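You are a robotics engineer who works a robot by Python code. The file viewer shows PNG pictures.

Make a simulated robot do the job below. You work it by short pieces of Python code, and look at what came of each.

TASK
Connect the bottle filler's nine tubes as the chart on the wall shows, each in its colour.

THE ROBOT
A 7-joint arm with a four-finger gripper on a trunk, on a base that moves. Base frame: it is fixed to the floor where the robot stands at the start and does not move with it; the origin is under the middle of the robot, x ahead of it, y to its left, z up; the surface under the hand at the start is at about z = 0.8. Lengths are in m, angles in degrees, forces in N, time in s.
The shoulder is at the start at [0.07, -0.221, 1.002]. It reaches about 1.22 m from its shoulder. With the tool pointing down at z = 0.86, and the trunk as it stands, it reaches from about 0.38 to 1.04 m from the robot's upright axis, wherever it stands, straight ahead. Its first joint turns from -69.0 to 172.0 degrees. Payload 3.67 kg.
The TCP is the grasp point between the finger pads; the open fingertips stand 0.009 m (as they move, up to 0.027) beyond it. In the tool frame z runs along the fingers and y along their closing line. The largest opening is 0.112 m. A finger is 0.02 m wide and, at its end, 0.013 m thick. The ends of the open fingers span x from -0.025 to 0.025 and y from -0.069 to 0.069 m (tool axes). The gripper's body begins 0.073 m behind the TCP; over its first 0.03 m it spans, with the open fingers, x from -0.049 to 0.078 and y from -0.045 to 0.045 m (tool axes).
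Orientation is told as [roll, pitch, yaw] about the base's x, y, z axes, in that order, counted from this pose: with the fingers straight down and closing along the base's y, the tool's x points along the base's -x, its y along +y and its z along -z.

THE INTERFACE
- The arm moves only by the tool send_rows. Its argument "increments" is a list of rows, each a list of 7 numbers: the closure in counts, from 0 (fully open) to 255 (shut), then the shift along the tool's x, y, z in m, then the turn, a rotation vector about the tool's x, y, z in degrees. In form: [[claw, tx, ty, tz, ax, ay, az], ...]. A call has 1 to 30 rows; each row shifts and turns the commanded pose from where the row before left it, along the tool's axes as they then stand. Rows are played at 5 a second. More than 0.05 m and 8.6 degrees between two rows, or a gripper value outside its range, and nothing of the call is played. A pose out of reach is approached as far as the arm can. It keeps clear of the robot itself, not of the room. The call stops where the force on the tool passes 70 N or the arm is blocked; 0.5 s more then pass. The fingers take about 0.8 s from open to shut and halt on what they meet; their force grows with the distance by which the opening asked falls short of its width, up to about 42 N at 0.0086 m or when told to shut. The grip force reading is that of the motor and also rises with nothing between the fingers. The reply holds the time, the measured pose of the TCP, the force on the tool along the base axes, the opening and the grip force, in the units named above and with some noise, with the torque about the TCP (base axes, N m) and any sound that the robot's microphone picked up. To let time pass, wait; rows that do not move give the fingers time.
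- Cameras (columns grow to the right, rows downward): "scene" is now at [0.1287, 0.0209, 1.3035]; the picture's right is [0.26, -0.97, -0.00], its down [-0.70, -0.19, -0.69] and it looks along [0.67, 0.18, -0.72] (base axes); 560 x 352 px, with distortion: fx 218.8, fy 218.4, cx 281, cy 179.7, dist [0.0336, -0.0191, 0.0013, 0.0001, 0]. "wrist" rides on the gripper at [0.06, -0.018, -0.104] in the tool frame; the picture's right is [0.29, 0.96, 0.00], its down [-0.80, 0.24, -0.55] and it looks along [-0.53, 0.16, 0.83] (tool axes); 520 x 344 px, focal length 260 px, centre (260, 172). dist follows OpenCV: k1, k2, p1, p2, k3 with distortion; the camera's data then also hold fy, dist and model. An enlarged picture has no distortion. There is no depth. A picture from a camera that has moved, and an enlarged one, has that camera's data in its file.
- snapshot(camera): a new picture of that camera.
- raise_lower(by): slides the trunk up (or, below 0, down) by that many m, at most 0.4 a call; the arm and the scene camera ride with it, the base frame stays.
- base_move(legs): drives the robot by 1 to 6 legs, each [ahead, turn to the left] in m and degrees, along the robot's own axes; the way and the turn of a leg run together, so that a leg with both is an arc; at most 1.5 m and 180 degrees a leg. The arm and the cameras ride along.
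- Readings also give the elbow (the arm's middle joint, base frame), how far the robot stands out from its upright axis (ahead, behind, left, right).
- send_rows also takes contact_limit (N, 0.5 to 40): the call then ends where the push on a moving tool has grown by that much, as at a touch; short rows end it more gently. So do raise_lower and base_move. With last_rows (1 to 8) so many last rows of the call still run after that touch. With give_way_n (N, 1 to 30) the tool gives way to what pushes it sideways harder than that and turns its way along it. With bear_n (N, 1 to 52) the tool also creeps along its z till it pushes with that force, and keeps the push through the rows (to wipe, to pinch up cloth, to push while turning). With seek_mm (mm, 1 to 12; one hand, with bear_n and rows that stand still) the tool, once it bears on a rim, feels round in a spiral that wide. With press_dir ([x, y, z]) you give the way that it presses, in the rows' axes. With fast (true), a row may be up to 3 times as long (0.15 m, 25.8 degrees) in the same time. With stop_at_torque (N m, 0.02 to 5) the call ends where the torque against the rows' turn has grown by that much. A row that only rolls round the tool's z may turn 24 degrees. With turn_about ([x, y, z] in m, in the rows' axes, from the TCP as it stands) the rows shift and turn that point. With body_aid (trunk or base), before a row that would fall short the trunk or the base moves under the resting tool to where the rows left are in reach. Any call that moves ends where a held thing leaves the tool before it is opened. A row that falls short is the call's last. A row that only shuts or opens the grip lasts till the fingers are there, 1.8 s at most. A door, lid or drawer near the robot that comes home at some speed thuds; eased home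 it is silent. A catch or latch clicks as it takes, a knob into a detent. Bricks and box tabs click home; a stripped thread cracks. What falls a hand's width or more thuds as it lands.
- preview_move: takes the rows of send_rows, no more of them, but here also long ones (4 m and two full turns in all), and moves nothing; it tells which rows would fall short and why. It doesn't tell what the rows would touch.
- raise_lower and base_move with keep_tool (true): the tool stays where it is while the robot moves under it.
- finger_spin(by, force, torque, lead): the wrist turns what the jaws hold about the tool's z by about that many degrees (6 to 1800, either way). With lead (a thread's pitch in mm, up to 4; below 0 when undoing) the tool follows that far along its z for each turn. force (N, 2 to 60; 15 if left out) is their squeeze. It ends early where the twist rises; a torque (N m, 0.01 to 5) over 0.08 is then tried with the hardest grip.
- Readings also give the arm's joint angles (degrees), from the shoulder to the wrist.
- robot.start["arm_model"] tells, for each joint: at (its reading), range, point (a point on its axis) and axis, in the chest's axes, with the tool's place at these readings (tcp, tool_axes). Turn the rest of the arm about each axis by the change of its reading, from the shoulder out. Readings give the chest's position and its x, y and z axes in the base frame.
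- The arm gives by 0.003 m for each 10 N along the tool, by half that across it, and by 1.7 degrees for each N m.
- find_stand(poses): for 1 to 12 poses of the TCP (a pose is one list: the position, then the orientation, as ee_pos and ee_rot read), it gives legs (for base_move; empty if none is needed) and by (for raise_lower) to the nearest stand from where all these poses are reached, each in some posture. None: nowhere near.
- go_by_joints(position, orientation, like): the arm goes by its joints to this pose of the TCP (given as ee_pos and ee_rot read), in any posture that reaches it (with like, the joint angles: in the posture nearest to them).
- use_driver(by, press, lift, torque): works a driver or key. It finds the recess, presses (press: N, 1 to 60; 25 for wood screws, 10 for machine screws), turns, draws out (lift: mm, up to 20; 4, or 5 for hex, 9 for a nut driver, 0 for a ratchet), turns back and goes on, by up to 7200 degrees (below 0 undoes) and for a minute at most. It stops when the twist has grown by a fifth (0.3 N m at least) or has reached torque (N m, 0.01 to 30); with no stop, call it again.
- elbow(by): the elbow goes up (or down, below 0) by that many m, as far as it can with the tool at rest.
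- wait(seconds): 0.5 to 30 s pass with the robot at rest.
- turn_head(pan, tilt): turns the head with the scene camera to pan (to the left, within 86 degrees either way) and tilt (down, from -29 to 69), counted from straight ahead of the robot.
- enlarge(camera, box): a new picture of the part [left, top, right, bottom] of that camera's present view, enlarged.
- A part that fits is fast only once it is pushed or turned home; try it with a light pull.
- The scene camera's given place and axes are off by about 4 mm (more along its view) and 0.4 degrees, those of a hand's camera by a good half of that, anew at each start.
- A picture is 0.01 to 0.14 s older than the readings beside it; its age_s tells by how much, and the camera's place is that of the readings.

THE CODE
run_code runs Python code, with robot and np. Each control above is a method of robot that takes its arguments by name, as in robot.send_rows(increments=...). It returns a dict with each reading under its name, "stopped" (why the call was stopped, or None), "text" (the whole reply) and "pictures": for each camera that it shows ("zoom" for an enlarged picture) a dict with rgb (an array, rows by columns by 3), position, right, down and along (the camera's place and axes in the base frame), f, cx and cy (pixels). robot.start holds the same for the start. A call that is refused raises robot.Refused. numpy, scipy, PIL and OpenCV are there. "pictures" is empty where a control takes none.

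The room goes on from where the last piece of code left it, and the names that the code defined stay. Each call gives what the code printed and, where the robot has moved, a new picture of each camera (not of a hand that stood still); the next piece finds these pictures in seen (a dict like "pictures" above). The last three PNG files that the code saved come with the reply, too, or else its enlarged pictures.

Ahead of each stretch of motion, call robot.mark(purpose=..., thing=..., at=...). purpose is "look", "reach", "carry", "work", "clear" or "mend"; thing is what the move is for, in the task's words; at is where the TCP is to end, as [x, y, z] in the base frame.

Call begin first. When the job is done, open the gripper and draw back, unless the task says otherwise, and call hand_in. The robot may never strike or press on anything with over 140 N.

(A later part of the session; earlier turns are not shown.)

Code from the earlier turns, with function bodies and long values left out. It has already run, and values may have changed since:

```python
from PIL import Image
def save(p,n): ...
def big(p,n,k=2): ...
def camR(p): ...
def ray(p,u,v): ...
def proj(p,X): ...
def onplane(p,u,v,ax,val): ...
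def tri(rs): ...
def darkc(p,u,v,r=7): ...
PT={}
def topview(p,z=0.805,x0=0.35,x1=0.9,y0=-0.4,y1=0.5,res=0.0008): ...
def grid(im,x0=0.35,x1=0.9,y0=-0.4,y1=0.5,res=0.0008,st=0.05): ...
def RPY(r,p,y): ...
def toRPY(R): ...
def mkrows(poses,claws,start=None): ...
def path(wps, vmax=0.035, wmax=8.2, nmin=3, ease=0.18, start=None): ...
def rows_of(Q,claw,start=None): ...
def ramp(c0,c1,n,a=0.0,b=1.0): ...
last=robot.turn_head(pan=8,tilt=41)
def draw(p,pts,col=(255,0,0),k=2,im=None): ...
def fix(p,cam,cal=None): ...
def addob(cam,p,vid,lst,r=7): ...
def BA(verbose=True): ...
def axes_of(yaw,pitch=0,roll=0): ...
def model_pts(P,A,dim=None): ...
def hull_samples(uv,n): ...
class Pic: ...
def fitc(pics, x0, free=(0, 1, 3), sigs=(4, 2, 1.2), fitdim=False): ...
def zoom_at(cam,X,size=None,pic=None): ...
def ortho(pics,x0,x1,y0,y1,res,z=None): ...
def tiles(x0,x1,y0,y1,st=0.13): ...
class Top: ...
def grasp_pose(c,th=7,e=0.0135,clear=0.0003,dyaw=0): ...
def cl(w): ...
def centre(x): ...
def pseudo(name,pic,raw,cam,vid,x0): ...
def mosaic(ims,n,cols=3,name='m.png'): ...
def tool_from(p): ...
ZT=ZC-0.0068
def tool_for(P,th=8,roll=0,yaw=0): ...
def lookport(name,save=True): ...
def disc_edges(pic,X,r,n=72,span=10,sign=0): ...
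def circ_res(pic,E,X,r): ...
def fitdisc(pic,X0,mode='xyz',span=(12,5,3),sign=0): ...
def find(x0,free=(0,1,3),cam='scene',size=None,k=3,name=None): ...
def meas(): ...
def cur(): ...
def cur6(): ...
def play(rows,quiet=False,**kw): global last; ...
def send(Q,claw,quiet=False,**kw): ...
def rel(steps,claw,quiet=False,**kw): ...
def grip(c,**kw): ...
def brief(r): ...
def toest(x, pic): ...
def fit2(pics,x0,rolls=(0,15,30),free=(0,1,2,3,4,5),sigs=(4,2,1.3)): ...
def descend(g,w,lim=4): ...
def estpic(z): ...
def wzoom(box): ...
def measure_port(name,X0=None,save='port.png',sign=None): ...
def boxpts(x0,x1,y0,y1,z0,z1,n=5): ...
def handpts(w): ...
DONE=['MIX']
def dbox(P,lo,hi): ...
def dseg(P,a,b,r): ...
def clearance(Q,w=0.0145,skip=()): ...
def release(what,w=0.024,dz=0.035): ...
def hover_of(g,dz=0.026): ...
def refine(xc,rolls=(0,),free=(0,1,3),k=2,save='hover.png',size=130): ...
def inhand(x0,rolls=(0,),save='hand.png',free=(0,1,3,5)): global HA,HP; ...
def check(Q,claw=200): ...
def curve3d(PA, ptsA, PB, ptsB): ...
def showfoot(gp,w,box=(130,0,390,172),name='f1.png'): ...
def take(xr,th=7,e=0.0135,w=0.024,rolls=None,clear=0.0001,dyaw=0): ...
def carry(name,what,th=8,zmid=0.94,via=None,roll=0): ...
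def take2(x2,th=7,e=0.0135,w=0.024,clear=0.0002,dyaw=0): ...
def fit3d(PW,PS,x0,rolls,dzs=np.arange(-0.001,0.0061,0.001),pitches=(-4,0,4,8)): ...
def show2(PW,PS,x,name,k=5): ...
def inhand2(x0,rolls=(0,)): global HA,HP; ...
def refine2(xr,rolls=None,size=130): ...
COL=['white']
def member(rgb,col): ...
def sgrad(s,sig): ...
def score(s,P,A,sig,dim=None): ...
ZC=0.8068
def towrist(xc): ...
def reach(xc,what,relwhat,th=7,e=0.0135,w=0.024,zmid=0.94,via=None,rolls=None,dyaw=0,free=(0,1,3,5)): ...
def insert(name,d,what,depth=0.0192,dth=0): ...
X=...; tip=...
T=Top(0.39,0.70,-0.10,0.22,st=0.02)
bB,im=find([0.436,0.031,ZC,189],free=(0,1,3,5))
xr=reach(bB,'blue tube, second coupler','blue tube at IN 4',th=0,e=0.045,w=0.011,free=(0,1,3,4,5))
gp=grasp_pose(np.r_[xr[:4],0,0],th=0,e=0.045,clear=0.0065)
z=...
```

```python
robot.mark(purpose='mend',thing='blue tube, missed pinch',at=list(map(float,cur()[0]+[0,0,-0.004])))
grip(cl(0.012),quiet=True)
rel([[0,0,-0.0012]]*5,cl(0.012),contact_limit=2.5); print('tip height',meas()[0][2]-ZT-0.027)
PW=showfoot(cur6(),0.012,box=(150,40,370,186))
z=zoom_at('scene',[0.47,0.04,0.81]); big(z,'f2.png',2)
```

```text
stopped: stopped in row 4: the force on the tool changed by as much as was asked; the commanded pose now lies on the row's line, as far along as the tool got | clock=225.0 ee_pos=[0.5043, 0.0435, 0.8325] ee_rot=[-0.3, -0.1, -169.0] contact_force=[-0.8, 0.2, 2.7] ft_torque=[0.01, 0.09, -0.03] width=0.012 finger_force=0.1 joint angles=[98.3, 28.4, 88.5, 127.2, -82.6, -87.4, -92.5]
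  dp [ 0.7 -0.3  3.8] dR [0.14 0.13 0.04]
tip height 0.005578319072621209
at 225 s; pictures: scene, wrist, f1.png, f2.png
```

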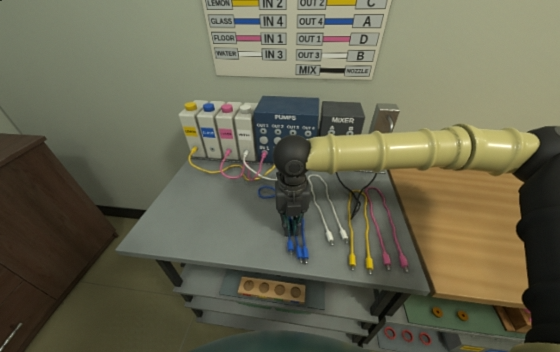

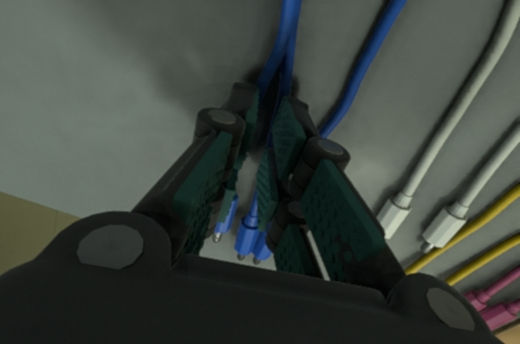

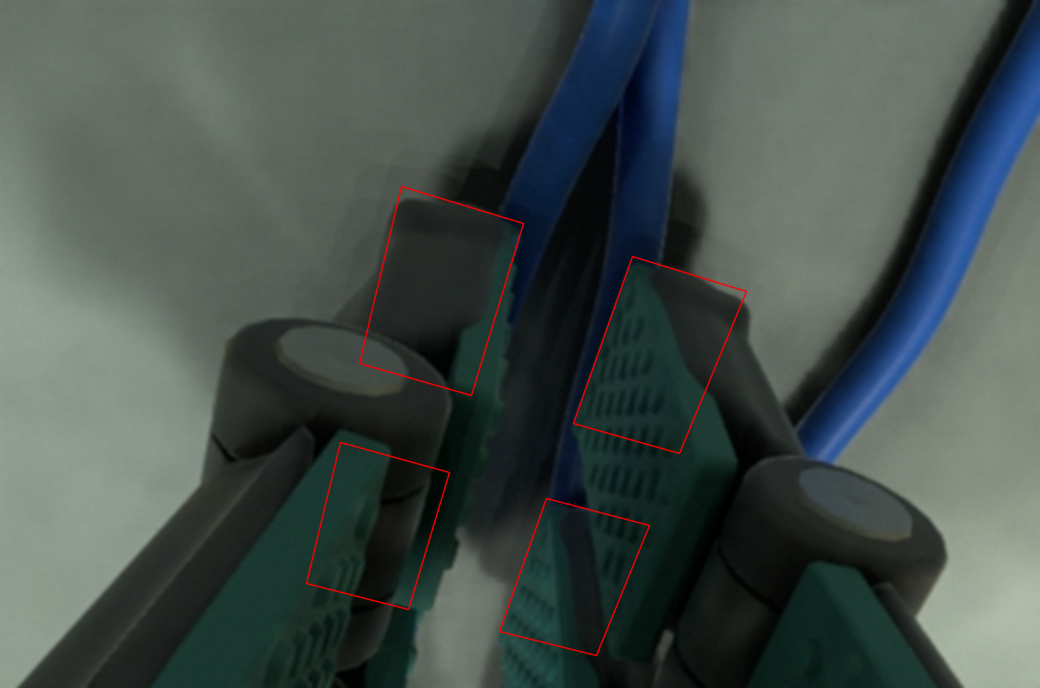

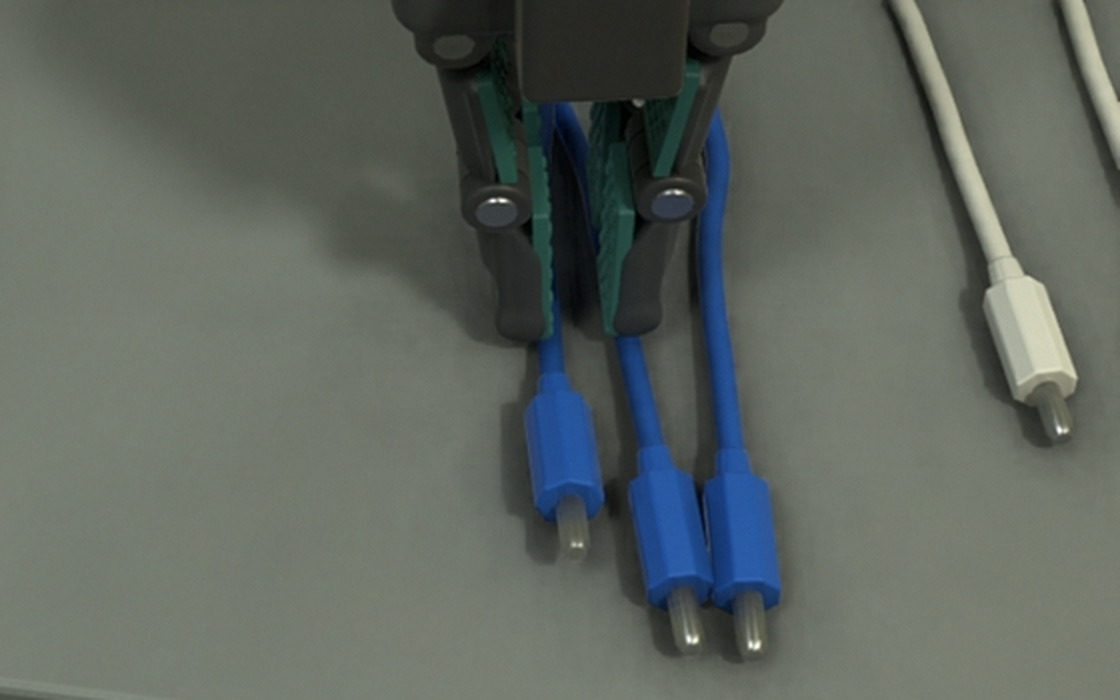

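```python
robot.mark(purpose='work',thing='blue couplers, parted for the fingers',at=list(map(float,cur()[0])))
rel([[0,0,0]]*5,[cl(0.02),cl(0.029),cl(0.038),cl(0.046),cl(0.05)])
rel([[0,0,0.006],[0,0,0.008]],cl(0.05),quiet=True)
T=Top(0.39,0.70,-0.10,0.22,st=0.02); T.save()
```

```text
stopped: None | clock=227.0 ee_pos=[0.5031, 0.0452, 0.8332] ee_rot=[0.0, -0.4, -168.9] contact_force=[0.5, 1.1, 1.0] ft_torque=[0.01, 0.03, -0.02] width=0.0497 finger_force=0.1 joint angles=[98.5, 28.4, 88.4, 127.2, -82.3, -87.3, -92.6]
  > mean force: [-0.03, -0.25, 2.46]
  dp [-1.4  1.6  1.1] dR [-0.08  0.35  0.15]
at 228 s; pictures: scene, wrist, top.png
```

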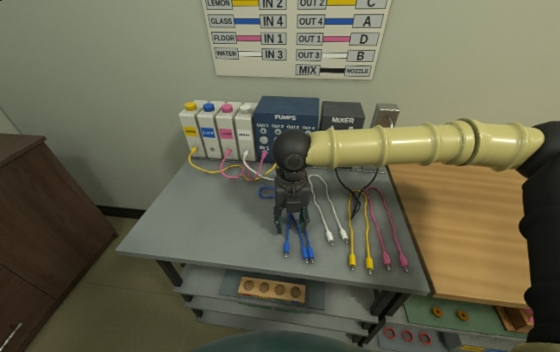

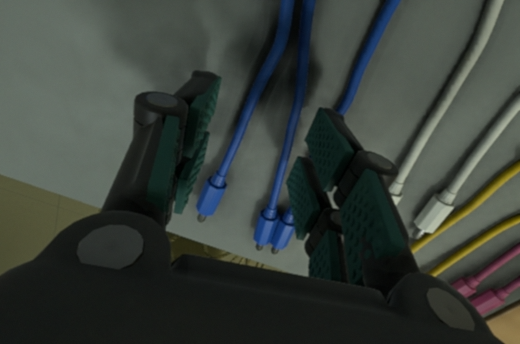

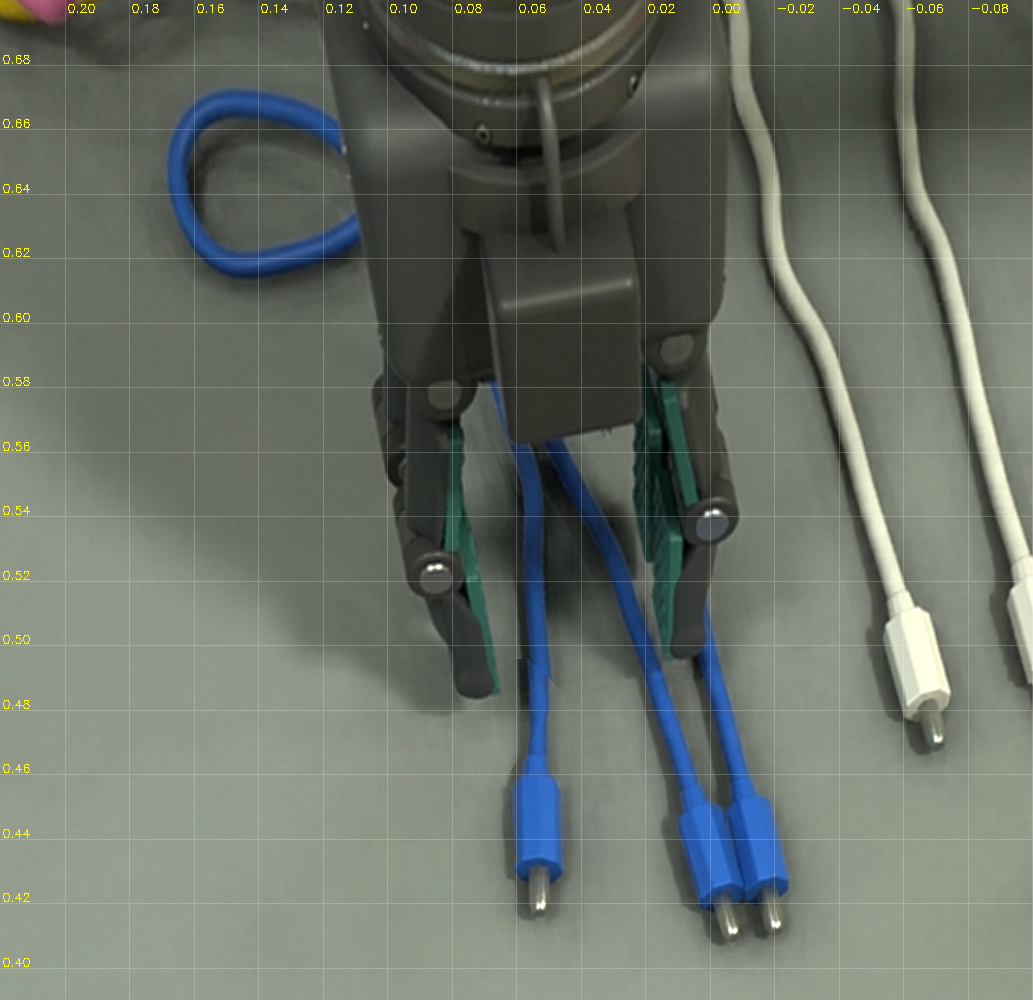

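```python
xc,im=find([0.430,0.053,ZC,181],free=(0,1,3,5))
xr=refine(towrist(xc),rolls=(0,15,30),free=(0,1,3,5))
g=grasp_pose(np.r_[xr[:4],0,0],e=0.014); h=hover_of(g,0.016)
robot.mark(purpose='reach',thing='blue tube, second coupler',at=list(map(float,g[:3])))
Q=path([h],vmax=0.015); send(Q,ramp(cl(0.05),cl(0.023),len(Q)))
xr=refine(xr,rolls=(xr[5],),free=(0,1,3,4,5))
```

```text
[  0.4306   0.0401   0.8068 185.8629   0.     103.7974] 0.47
wrist fit [  0.4305   0.0407   0.8078 185.775    0.      58.8678] 0.5 d mm [-0.   0.7  0. ] dyaw -0.1
stopped: None | clock=230.1 ee_pos=[0.4713, 0.0446, 0.8462] ee_rot=[0.1, -6.6, -174.2] contact_force=[-0.3, 0.6, -0.4] ft_torque=[0.01, -0.04, 0.03] width=0.0229 finger_force=0.0 joint angles=[98.4, 27.8, 89.6, 127.5, -75.2, -88.0, -86.4]
  dp [-0.  -0.6 -0. ] dR [-0.12 -0.35 -0.  ]
wrist fit [  0.4306   0.0403   0.8078 186.0248  -0.8804  57.784 ] 0.5 d mm [ 0.1 -0.4  0. ] dyaw 0.2
at 230 s; pictures: scene, wrist, hover.png
```

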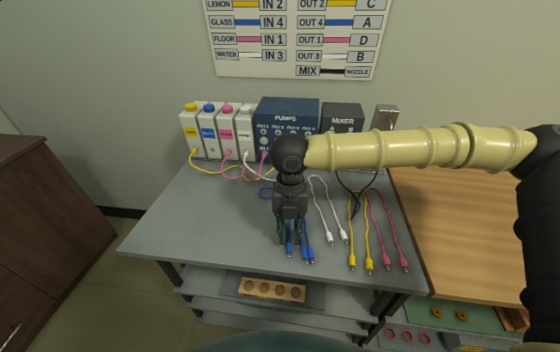

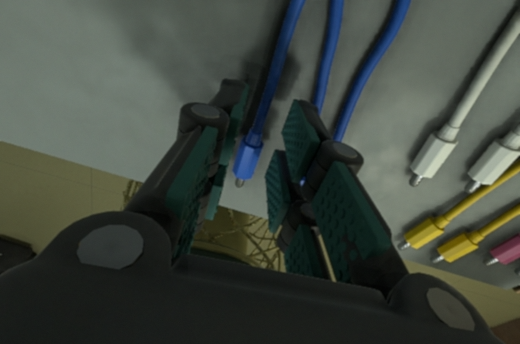

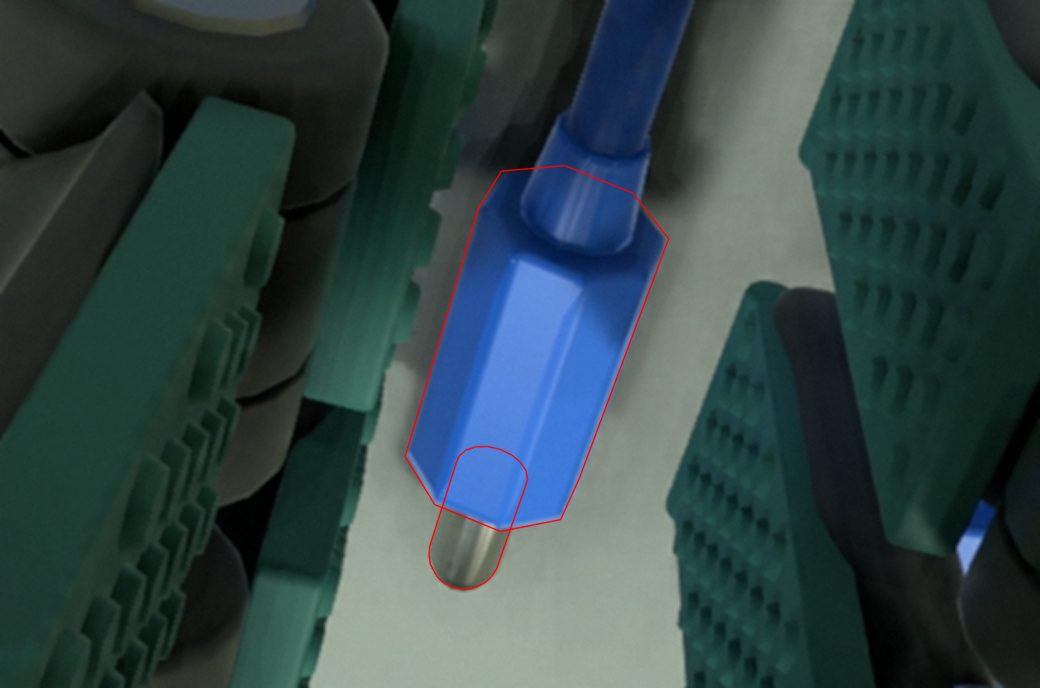

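```python
g=grasp_pose(np.r_[xr[:4],0,0],e=0.014,dyaw=3); PW=showfoot(g,0.021,box=(170,20,400,172))
for u,v in [(330,50),(322,90)]:
    w_=fix(estpic(robot.snapshot(camera='wrist')['pictures']['wrist']),'w'); print(onplane(w_,u,v,2,ZT+0.004))
```

```text
[0.5191 0.0272 0.8038]
[0.5001 0.0202 0.8038]
at 230 s; pictures: f1.png
```

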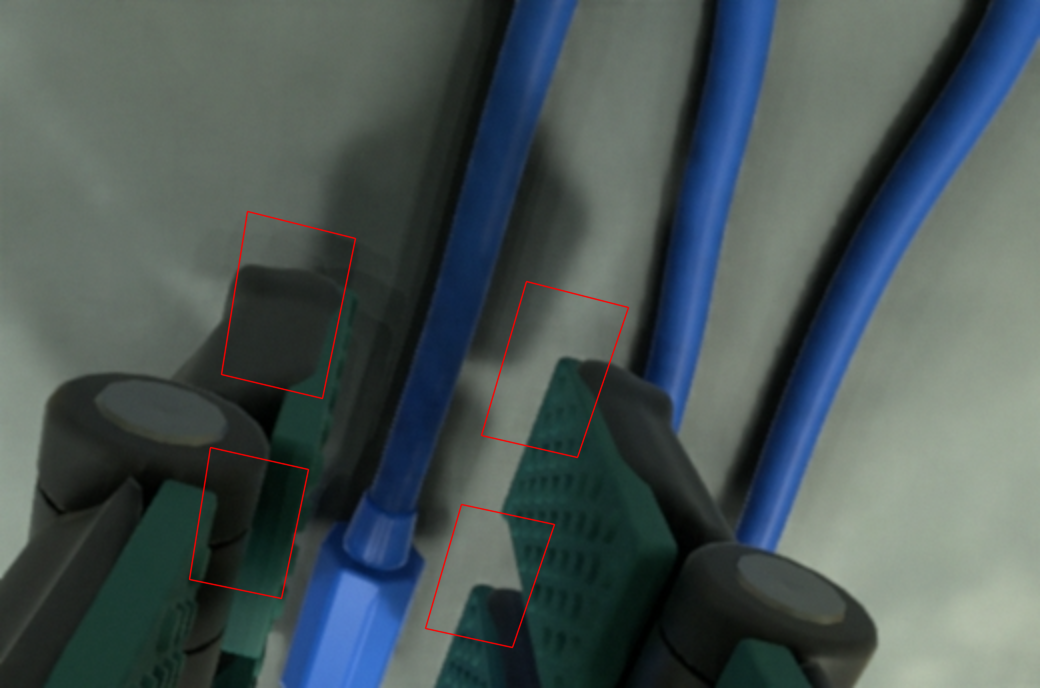

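```python
xr[5]-=45; xr[2]=0.8076; xr[4]=0
x=take(xr,e=0.014,w=0.023,dyaw=2,rolls=(0,12))
if x is not None:
    X,tip=carry('GLASS','blue tube to GLASS',via=[[0.50,0.19,0.94,0,-7,135],[0.58,0.345,0.95,0,-7.5,65]])
    T=Top(0.37,0.82,-0.08,0.52); T.save()
```

```text
stopped: None | clock=231.3 ee_pos=[0.4716, 0.0442, 0.8293] ee_rot=[0.1, -6.9, -172.0] contact_force=[-0.2, -0.2, 3.6] ft_torque=[0.04, -0.05, 0.01] width=0.0229 finger_force=0.0 joint angles=[97.7, 27.5, 88.3, 127.5, -76.7, -87.3, -88.6]
  dp [-0.8 -0.7 -0.3] dR [-0.07 -0.18  0.01]
height over aim mm -0.3
stopped: None | clock=232.1 ee_pos=[0.4717, 0.0441, 0.8289] ee_rot=[0.1, -7.0, -171.9] contact_force=[0.3, 0.3, 3.2] ft_torque=[0.01, 0.02, -0.02] width=0.0145 finger_force=41.6 joint angles=[97.6, 27.6, 88.3, 127.5, -76.5, -87.2, -88.8]
  > mean force: [-0.47, 0.44, 2.91]
  dp [-0.1 -1.1 -0. ] dR [-0.04  0.    0.1 ]
in hand [-38.7  -0.1  27.1] axis [-0.992  0.011  0.122] roll 7.7 score 0.32
seated: clear mm {'bottles': 3}
24 rows: every row is in reach
clear mm {}
stopped: None | clock=237.5 ee_pos=[0.7357, 0.3806, 0.8761] ee_rot=[-0.2, -8.3, 0.0] contact_force=[0.3, -1.0, 0.5] ft_torque=[0.0, 0.01, 0.03] width=0.0145 finger_force=41.7 joint angles=[114.4, -15.0, 67.2, 65.8, -63.8, -73.3, 73.5]
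  dp [-0.2 -0.3 -0.3] dR [-0.2  -0.31  0.07]
elbow [0.5265, -0.0568, 1.1937]
GLASS port [0.803  0.3804 0.8544] d [ 0.  -0.1 -0.6] radii [11.48  3.9 ] n 55 | port-tip mm [12.1 -0.1 -0.7] axis [1.    0.011 0.019]
at 240 s; pictures: scene, wrist, hand.png, port.png, top.png
```

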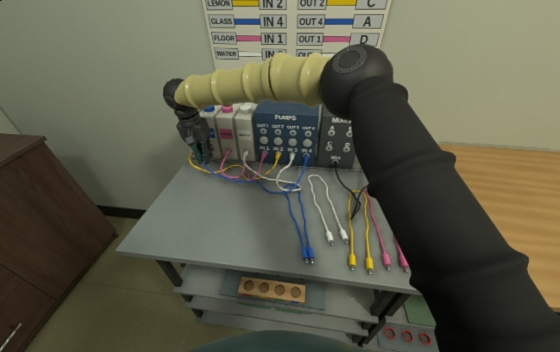

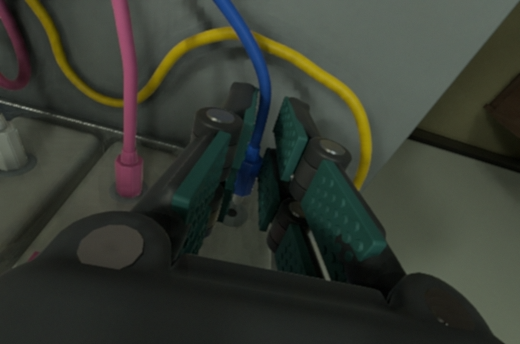

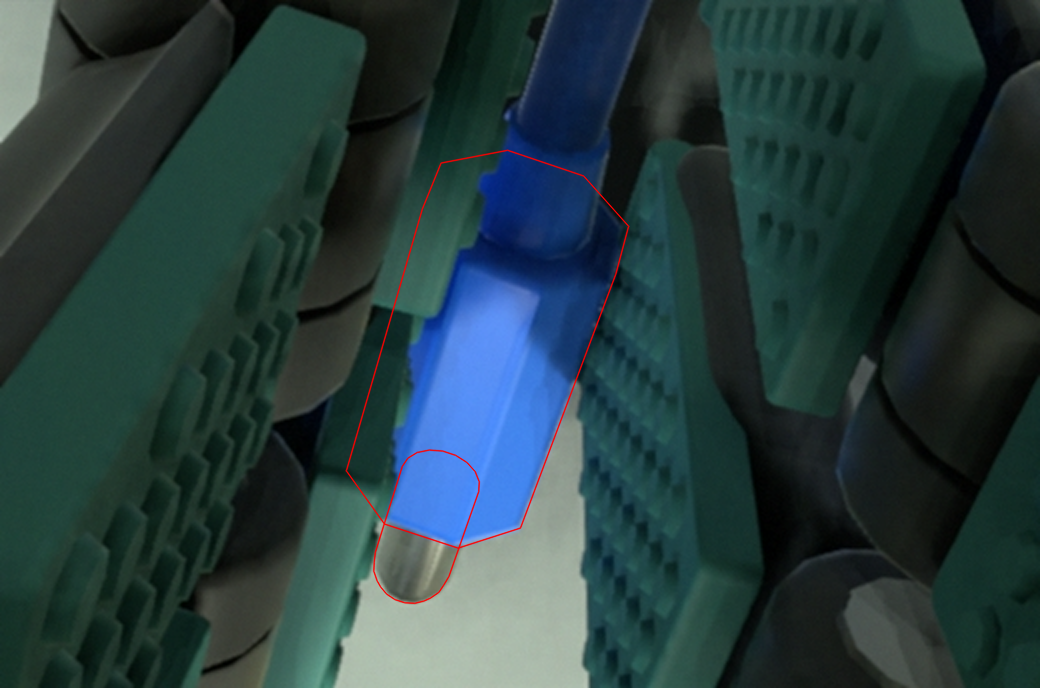

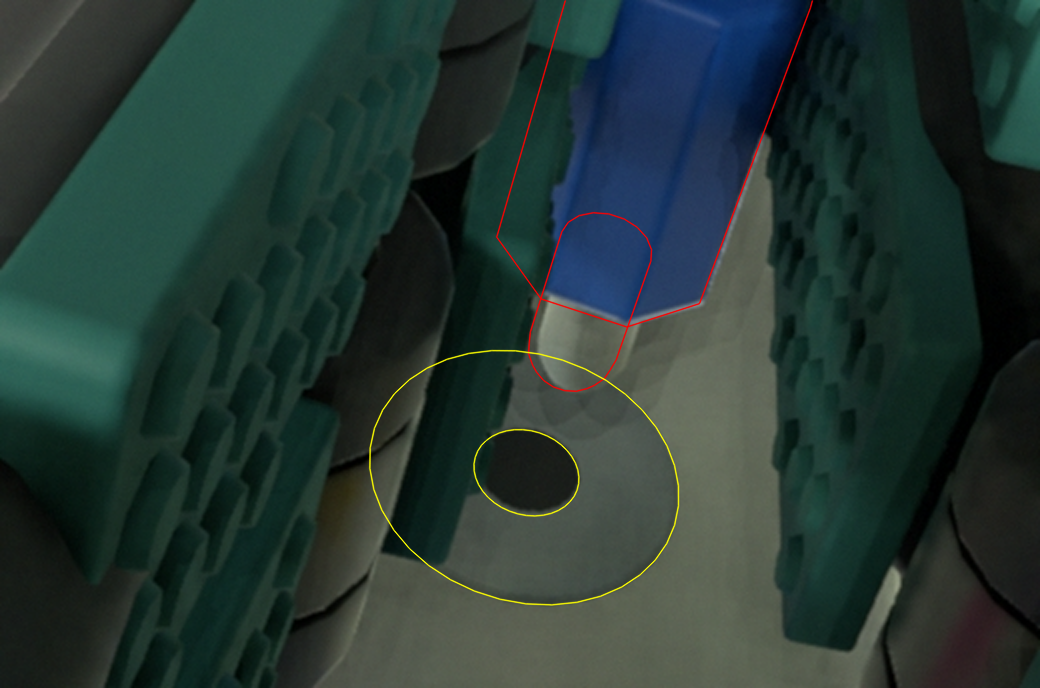

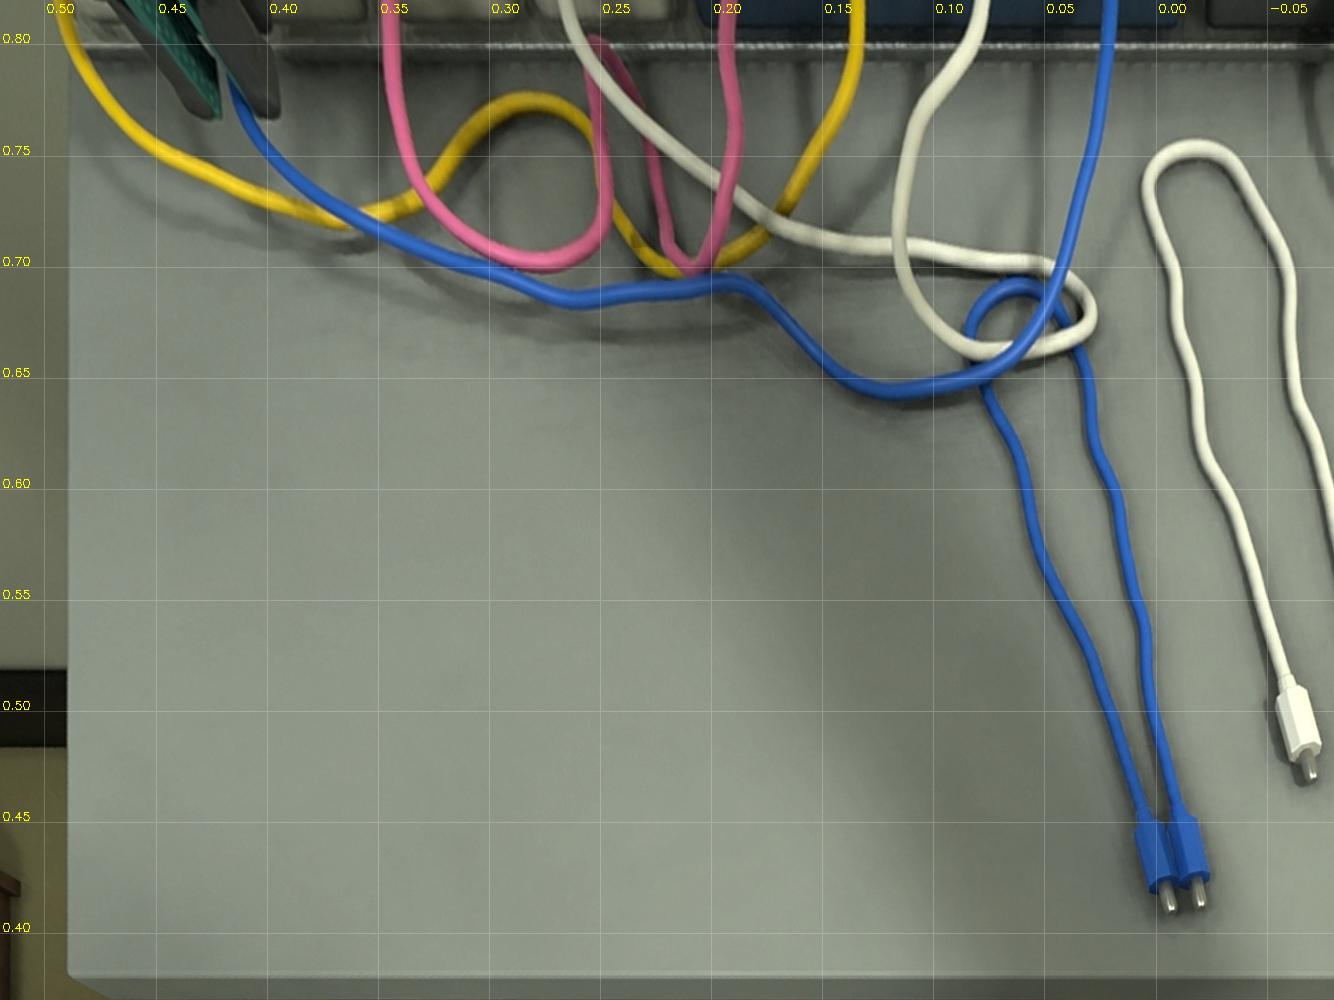

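```python
ok=insert('GLASS',X-tip+[0,-0.0004,0.0003],'blue tube into GLASS',depth=0.0186)
print(ok,DONE)
```

```text
stopped: None | clock=245.1 ee_pos=[0.7618, 0.3801, 0.8768] ee_rot=[0.1, -7.5, -0.1] contact_force=[-18.3, -2.8, 2.8] ft_torque=[-0.08, 0.28, -0.12] width=0.0145 finger_force=41.8 joint angles=[112.6, -15.8, 67.4, 60.5, -63.4, -75.1, 70.0]
  > heard: snap
  dp [-5.4  0.6  0.6] dR [ 0.16  0.54 -0.16]
snap True push 18.3 went [25.3  0.2  0.2]
stopped: None | clock=246.0 ee_pos=[0.7612, 0.3808, 0.8752] ee_rot=[0.2, -8.5, -0.2] contact_force=[5.0, -0.8, 2.4] ft_torque=[0.03, -0.12, 0.05] width=0.0145 finger_force=41.6 joint angles=[113.1, -15.6, 67.1, 61.7, -63.8, -74.1, 70.8]
  > mean force: [3.39, -0.29, 2.5]
  dp [ 2.1  0.3 -0.4] dR [ 0.25 -0.36 -0.13]
after pull: went [24.8 -0.2 -0.8] expected 25.6
True ['MIX', 'NOZZLE', 'IN2', 'LEMON', 'IN3', 'WATER', 'IN1', 'FLOOR', 'IN4', 'GLASS']
at 246 s; pictures: scene, wrist
```

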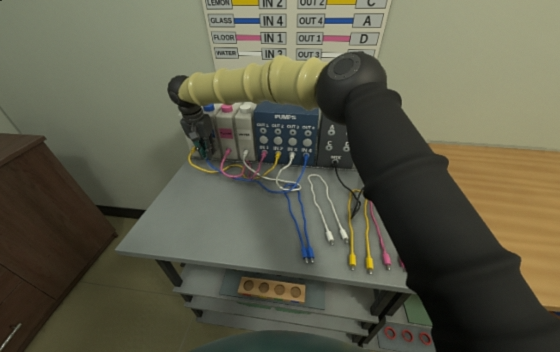

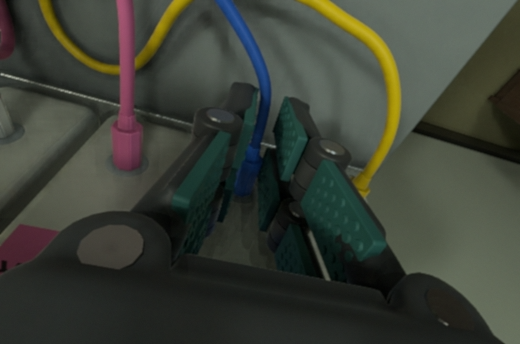

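```python
import inspect
T=Top(0.36,0.84,-0.32,0.2); T.save()
```

```text
at 246 s; pictures: top.png
```

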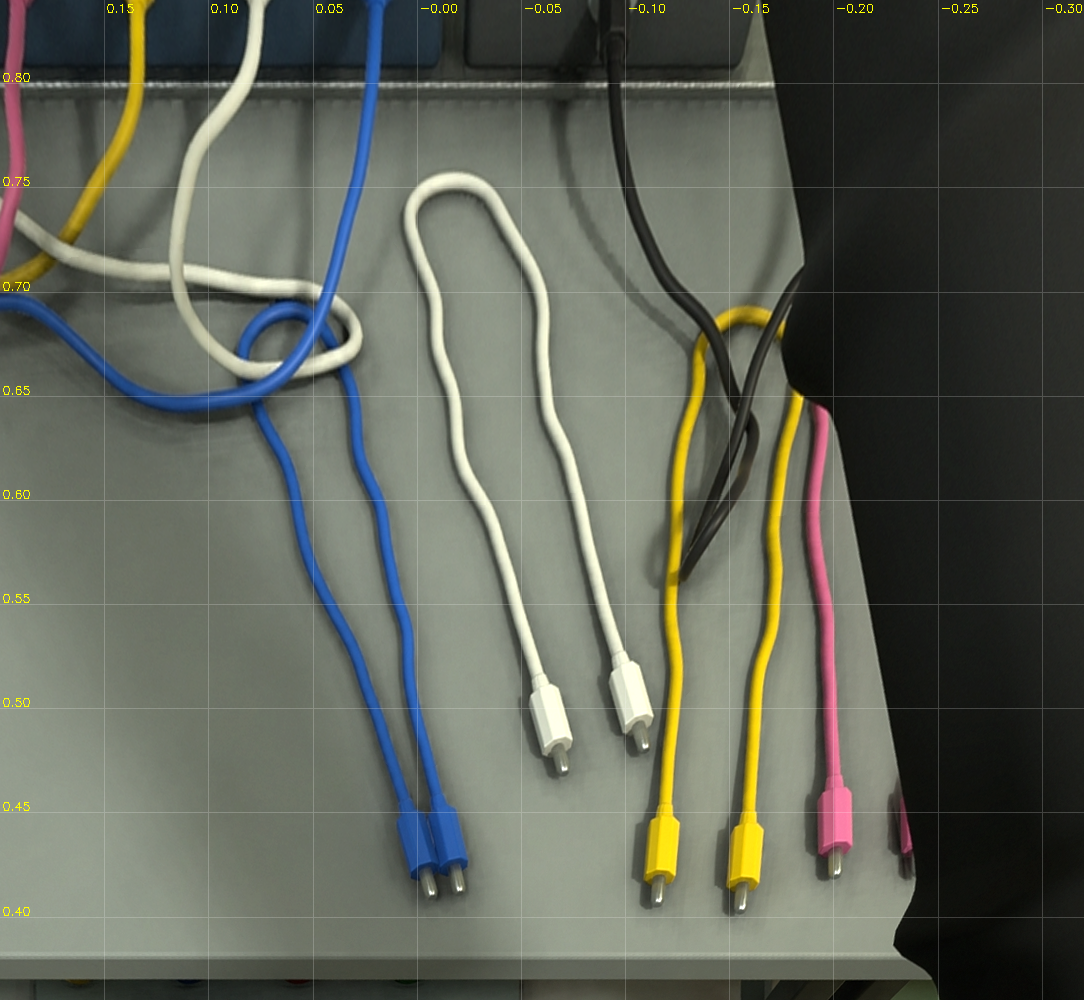

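```python
COL[0]='yellow'
xc,im=find([0.417,-0.115,ZC,175],free=(0,1,3,5)); Image.fromarray(im).save('c.png')
z=zoom_at('scene',np.array([0.62,-0.14,0.82]),size=130); big(z,'s.png',1.5)
g=grasp_pose(np.r_[xc[:4],0,0],th=7,e=0.010); h=hover_of(g); c=cur6(); print(c,h)
p,R=cur(); up=c.copy(); up[:3]=p-R[:,2]*0.035+[-0.004,0,0]; up[5]+=3
m1=c+(h-c)*0.3; m1[2]=0.95; m1[5]=c[5]+(h[5]-c[5])*0.27
m2=c+(h-c)*0.88; m2[2]=0.90; m2[5]=c[5]+(h[5]-c[5])*0.8
Q=path([up,m1,m2,h],vmax=0.04,wmax=8.5); check(Q); print(last['elbow'])
```

```text
[  0.4165  -0.1154   0.8068 174.8017   0.      36.2825] 0.44
[ 0.7584  0.38    0.8758 -0.0506 -8.0786  0.0251] [  0.4544  -0.1188   0.8559   0.      -7.     174.8017]
23 rows: every row is in reach
clear mm {}
[0.5252, -0.0481, 1.1803]
at 246 s; pictures: scene, wrist, c.png, s.png
```

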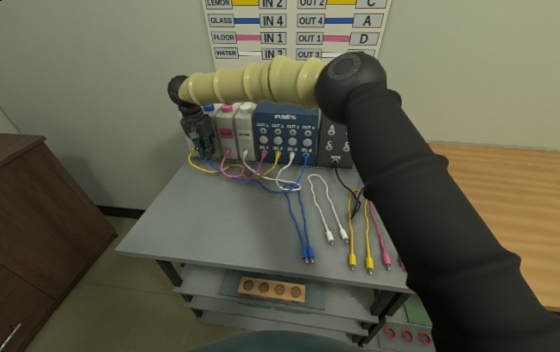

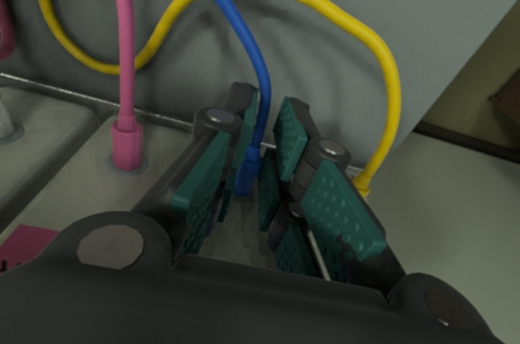

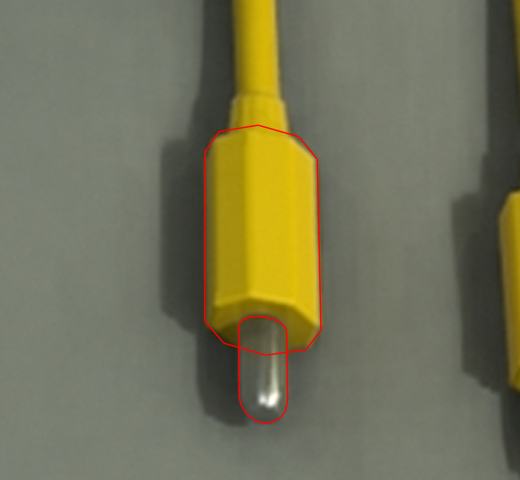

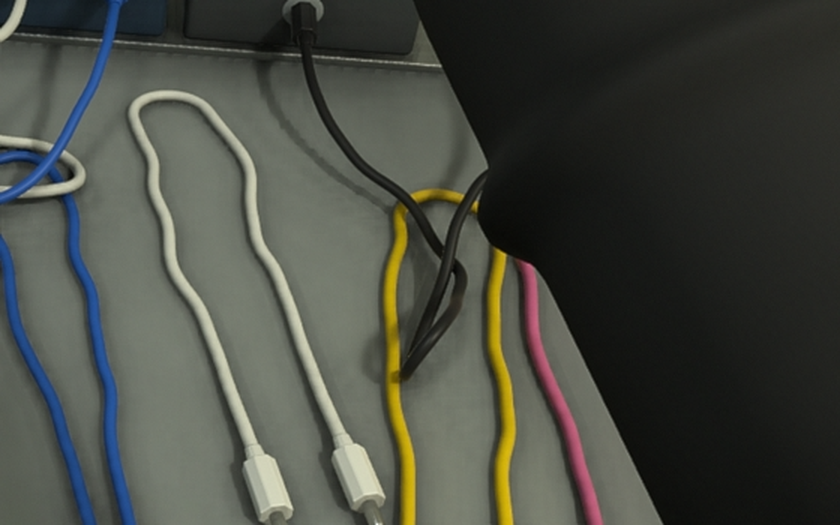

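```python
xr=reach(xc,'yellow tube, first coupler','blue tube at GLASS',th=7,e=0.010,zmid=0.95)
g=grasp_pose(np.r_[xr[:4],0,0],th=7,e=0.010); showfoot(g,0.024)
```

```text
23 rows: every row is in reach
clear mm {}
stopped: None | clock=252.0 ee_pos=[0.4531, -0.1197, 0.8574] ee_rot=[-0.2, -6.9, 174.9] contact_force=[0.2, 0.7, 0.1] ft_torque=[-0.02, 0.04, 0.0] width=0.0239 finger_force=0.1 joint angles=[105.0, 50.4, 85.3, 137.9, -71.6, -87.2, -88.2]
  dp [-1.1 -1.1  1.8] dR [ 0.17 -0.09  0.02]
elbow [0.4168, -0.5989, 1.0899]
wrist fit [  0.4175  -0.1159   0.8078 175.5457   0.      45.6073] 0.5 d mm [ 1.  -0.5  0. ] dyaw 0.7
at 252 s; pictures: scene, wrist, hover.png, f1.png
```

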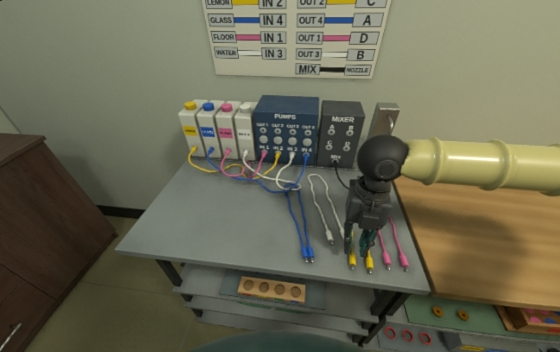

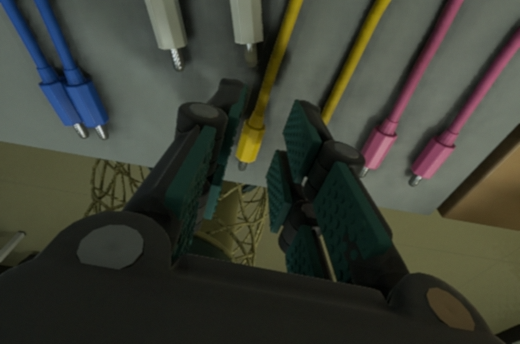

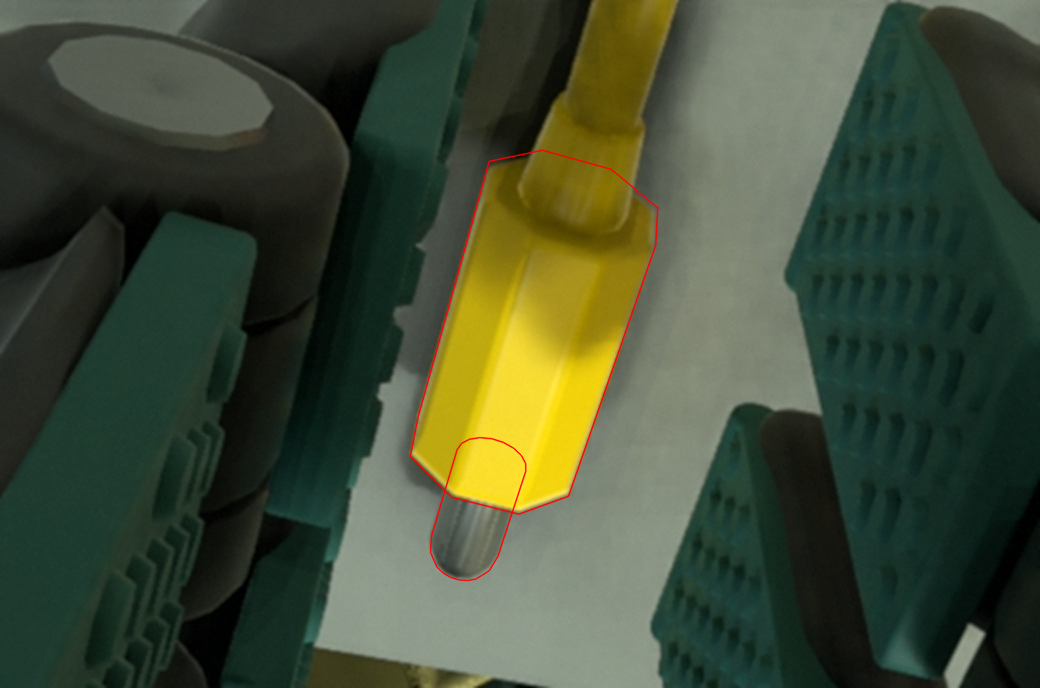

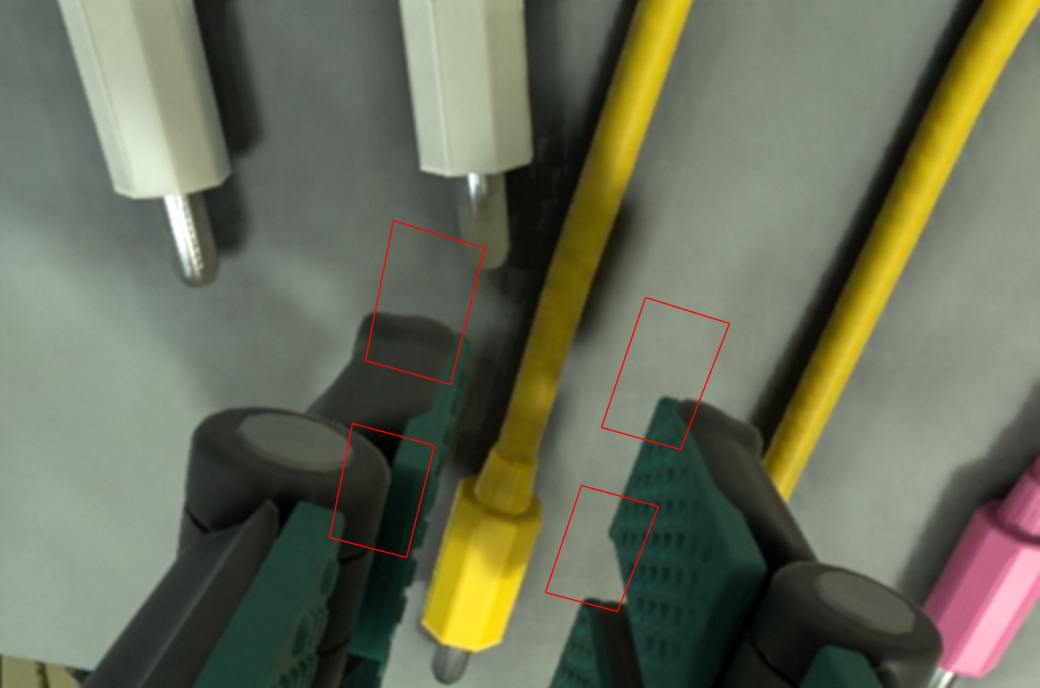

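```python
xr[2]=0.8074; xr[4]=0; xr[5]=0.6
g=grasp_pose(np.r_[xr[:4],0,0],th=7,e=0.008); R=RPY(*g[3:]); HP=R.T@(xr[:3]-g[:3]); clearance(tool_for(PT['OUT2']+[0.001,0,0],th=8))
x=take(xr,e=0.008,w=0.024)
```

```text
clear mm {'pump/mixer': 7}
stopped: stopped in row 5: the force on the tool changed by as much as was asked; the commanded pose now lies on the row's line, as far along as the tool got | clock=254.3 ee_pos=[0.4528, -0.1185, 0.8305] ee_rot=[-0.2, -7.1, 175.6] contact_force=[0.4, -0.8, 0.4] ft_torque=[-0.04, -0.06, 0.01] width=0.0239 finger_force=0.1 joint angles=[103.4, 50.1, 83.0, 138.4, -74.8, -85.6, -88.7]
  dp [0.1 0.9 0.7] dR [0.14 0.04 0.03]
height over aim mm 0.7
stopped: None | clock=254.9 ee_pos=[0.4529, -0.1188, 0.8304] ee_rot=[-0.2, -7.1, 175.7] contact_force=[0.7, -0.4, 0.7] ft_torque=[0.0, -0.01, 0.01] width=0.0141 finger_force=41.8 joint angles=[103.4, 50.1, 83.0, 138.4, -74.8, -85.6, -88.8]
  > mean force: [-0.04, -0.4, 0.78]
  dp [ 0.1 -0.3 -0.1] dR [0.15 0.04 0.09]
in hand [-33.3  -0.3  27.2] axis [-0.992  0.008  0.122] roll 1.9 score 0.32
at 255 s; pictures: scene, wrist, hand.png
```

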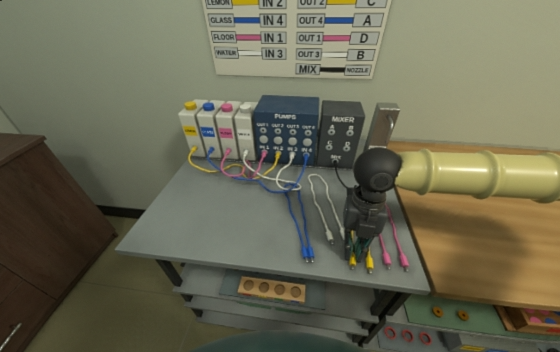

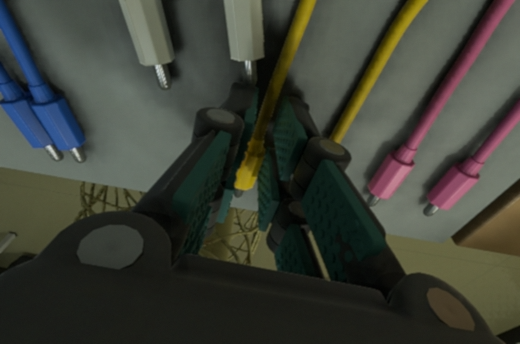

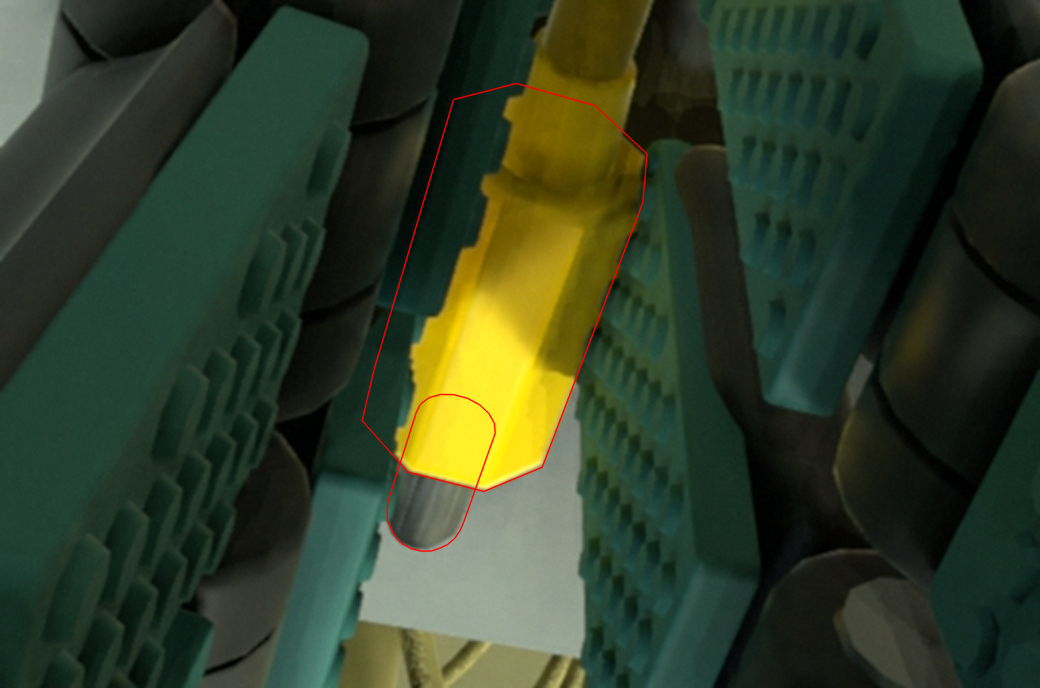

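```python
X,tip=carry('OUT2','yellow tube to OUT 2',th=7,via=[[0.46,0.0,0.925,0,-7,125],[0.58,0.10,0.985,0,-7,62]])
T=Top(0.36,0.84,-0.32,0.2); T.save()
```

```text
seated: clear mm {'pump/mixer': 7}
22 rows: every row is in reach
clear mm {}
stopped: None | clock=259.8 ee_pos=[0.7409, 0.123, 0.9671] ee_rot=[-0.1, -6.7, 0.2] contact_force=[-0.4, 0.1, -1.0] ft_torque=[-0.03, -0.07, 0.04] width=0.0141 finger_force=41.6 joint angles=[125.3, 11.8, 64.7, 90.7, -60.9, -73.1, 68.0]
  dp [-0.   0.4 -0.9] dR [-0.01  0.27  0.16]
elbow [0.5006, -0.2955, 1.287]
OUT2 port [0.8028 0.1229 0.9457] d [0.  0.3 0.7] radii [11.42  3.89] n 57 | port-tip mm [12.  -0.1  1.3] axis [ 1.     0.008 -0.001]
at 260 s; pictures: scene, wrist, port.png, top.png
```

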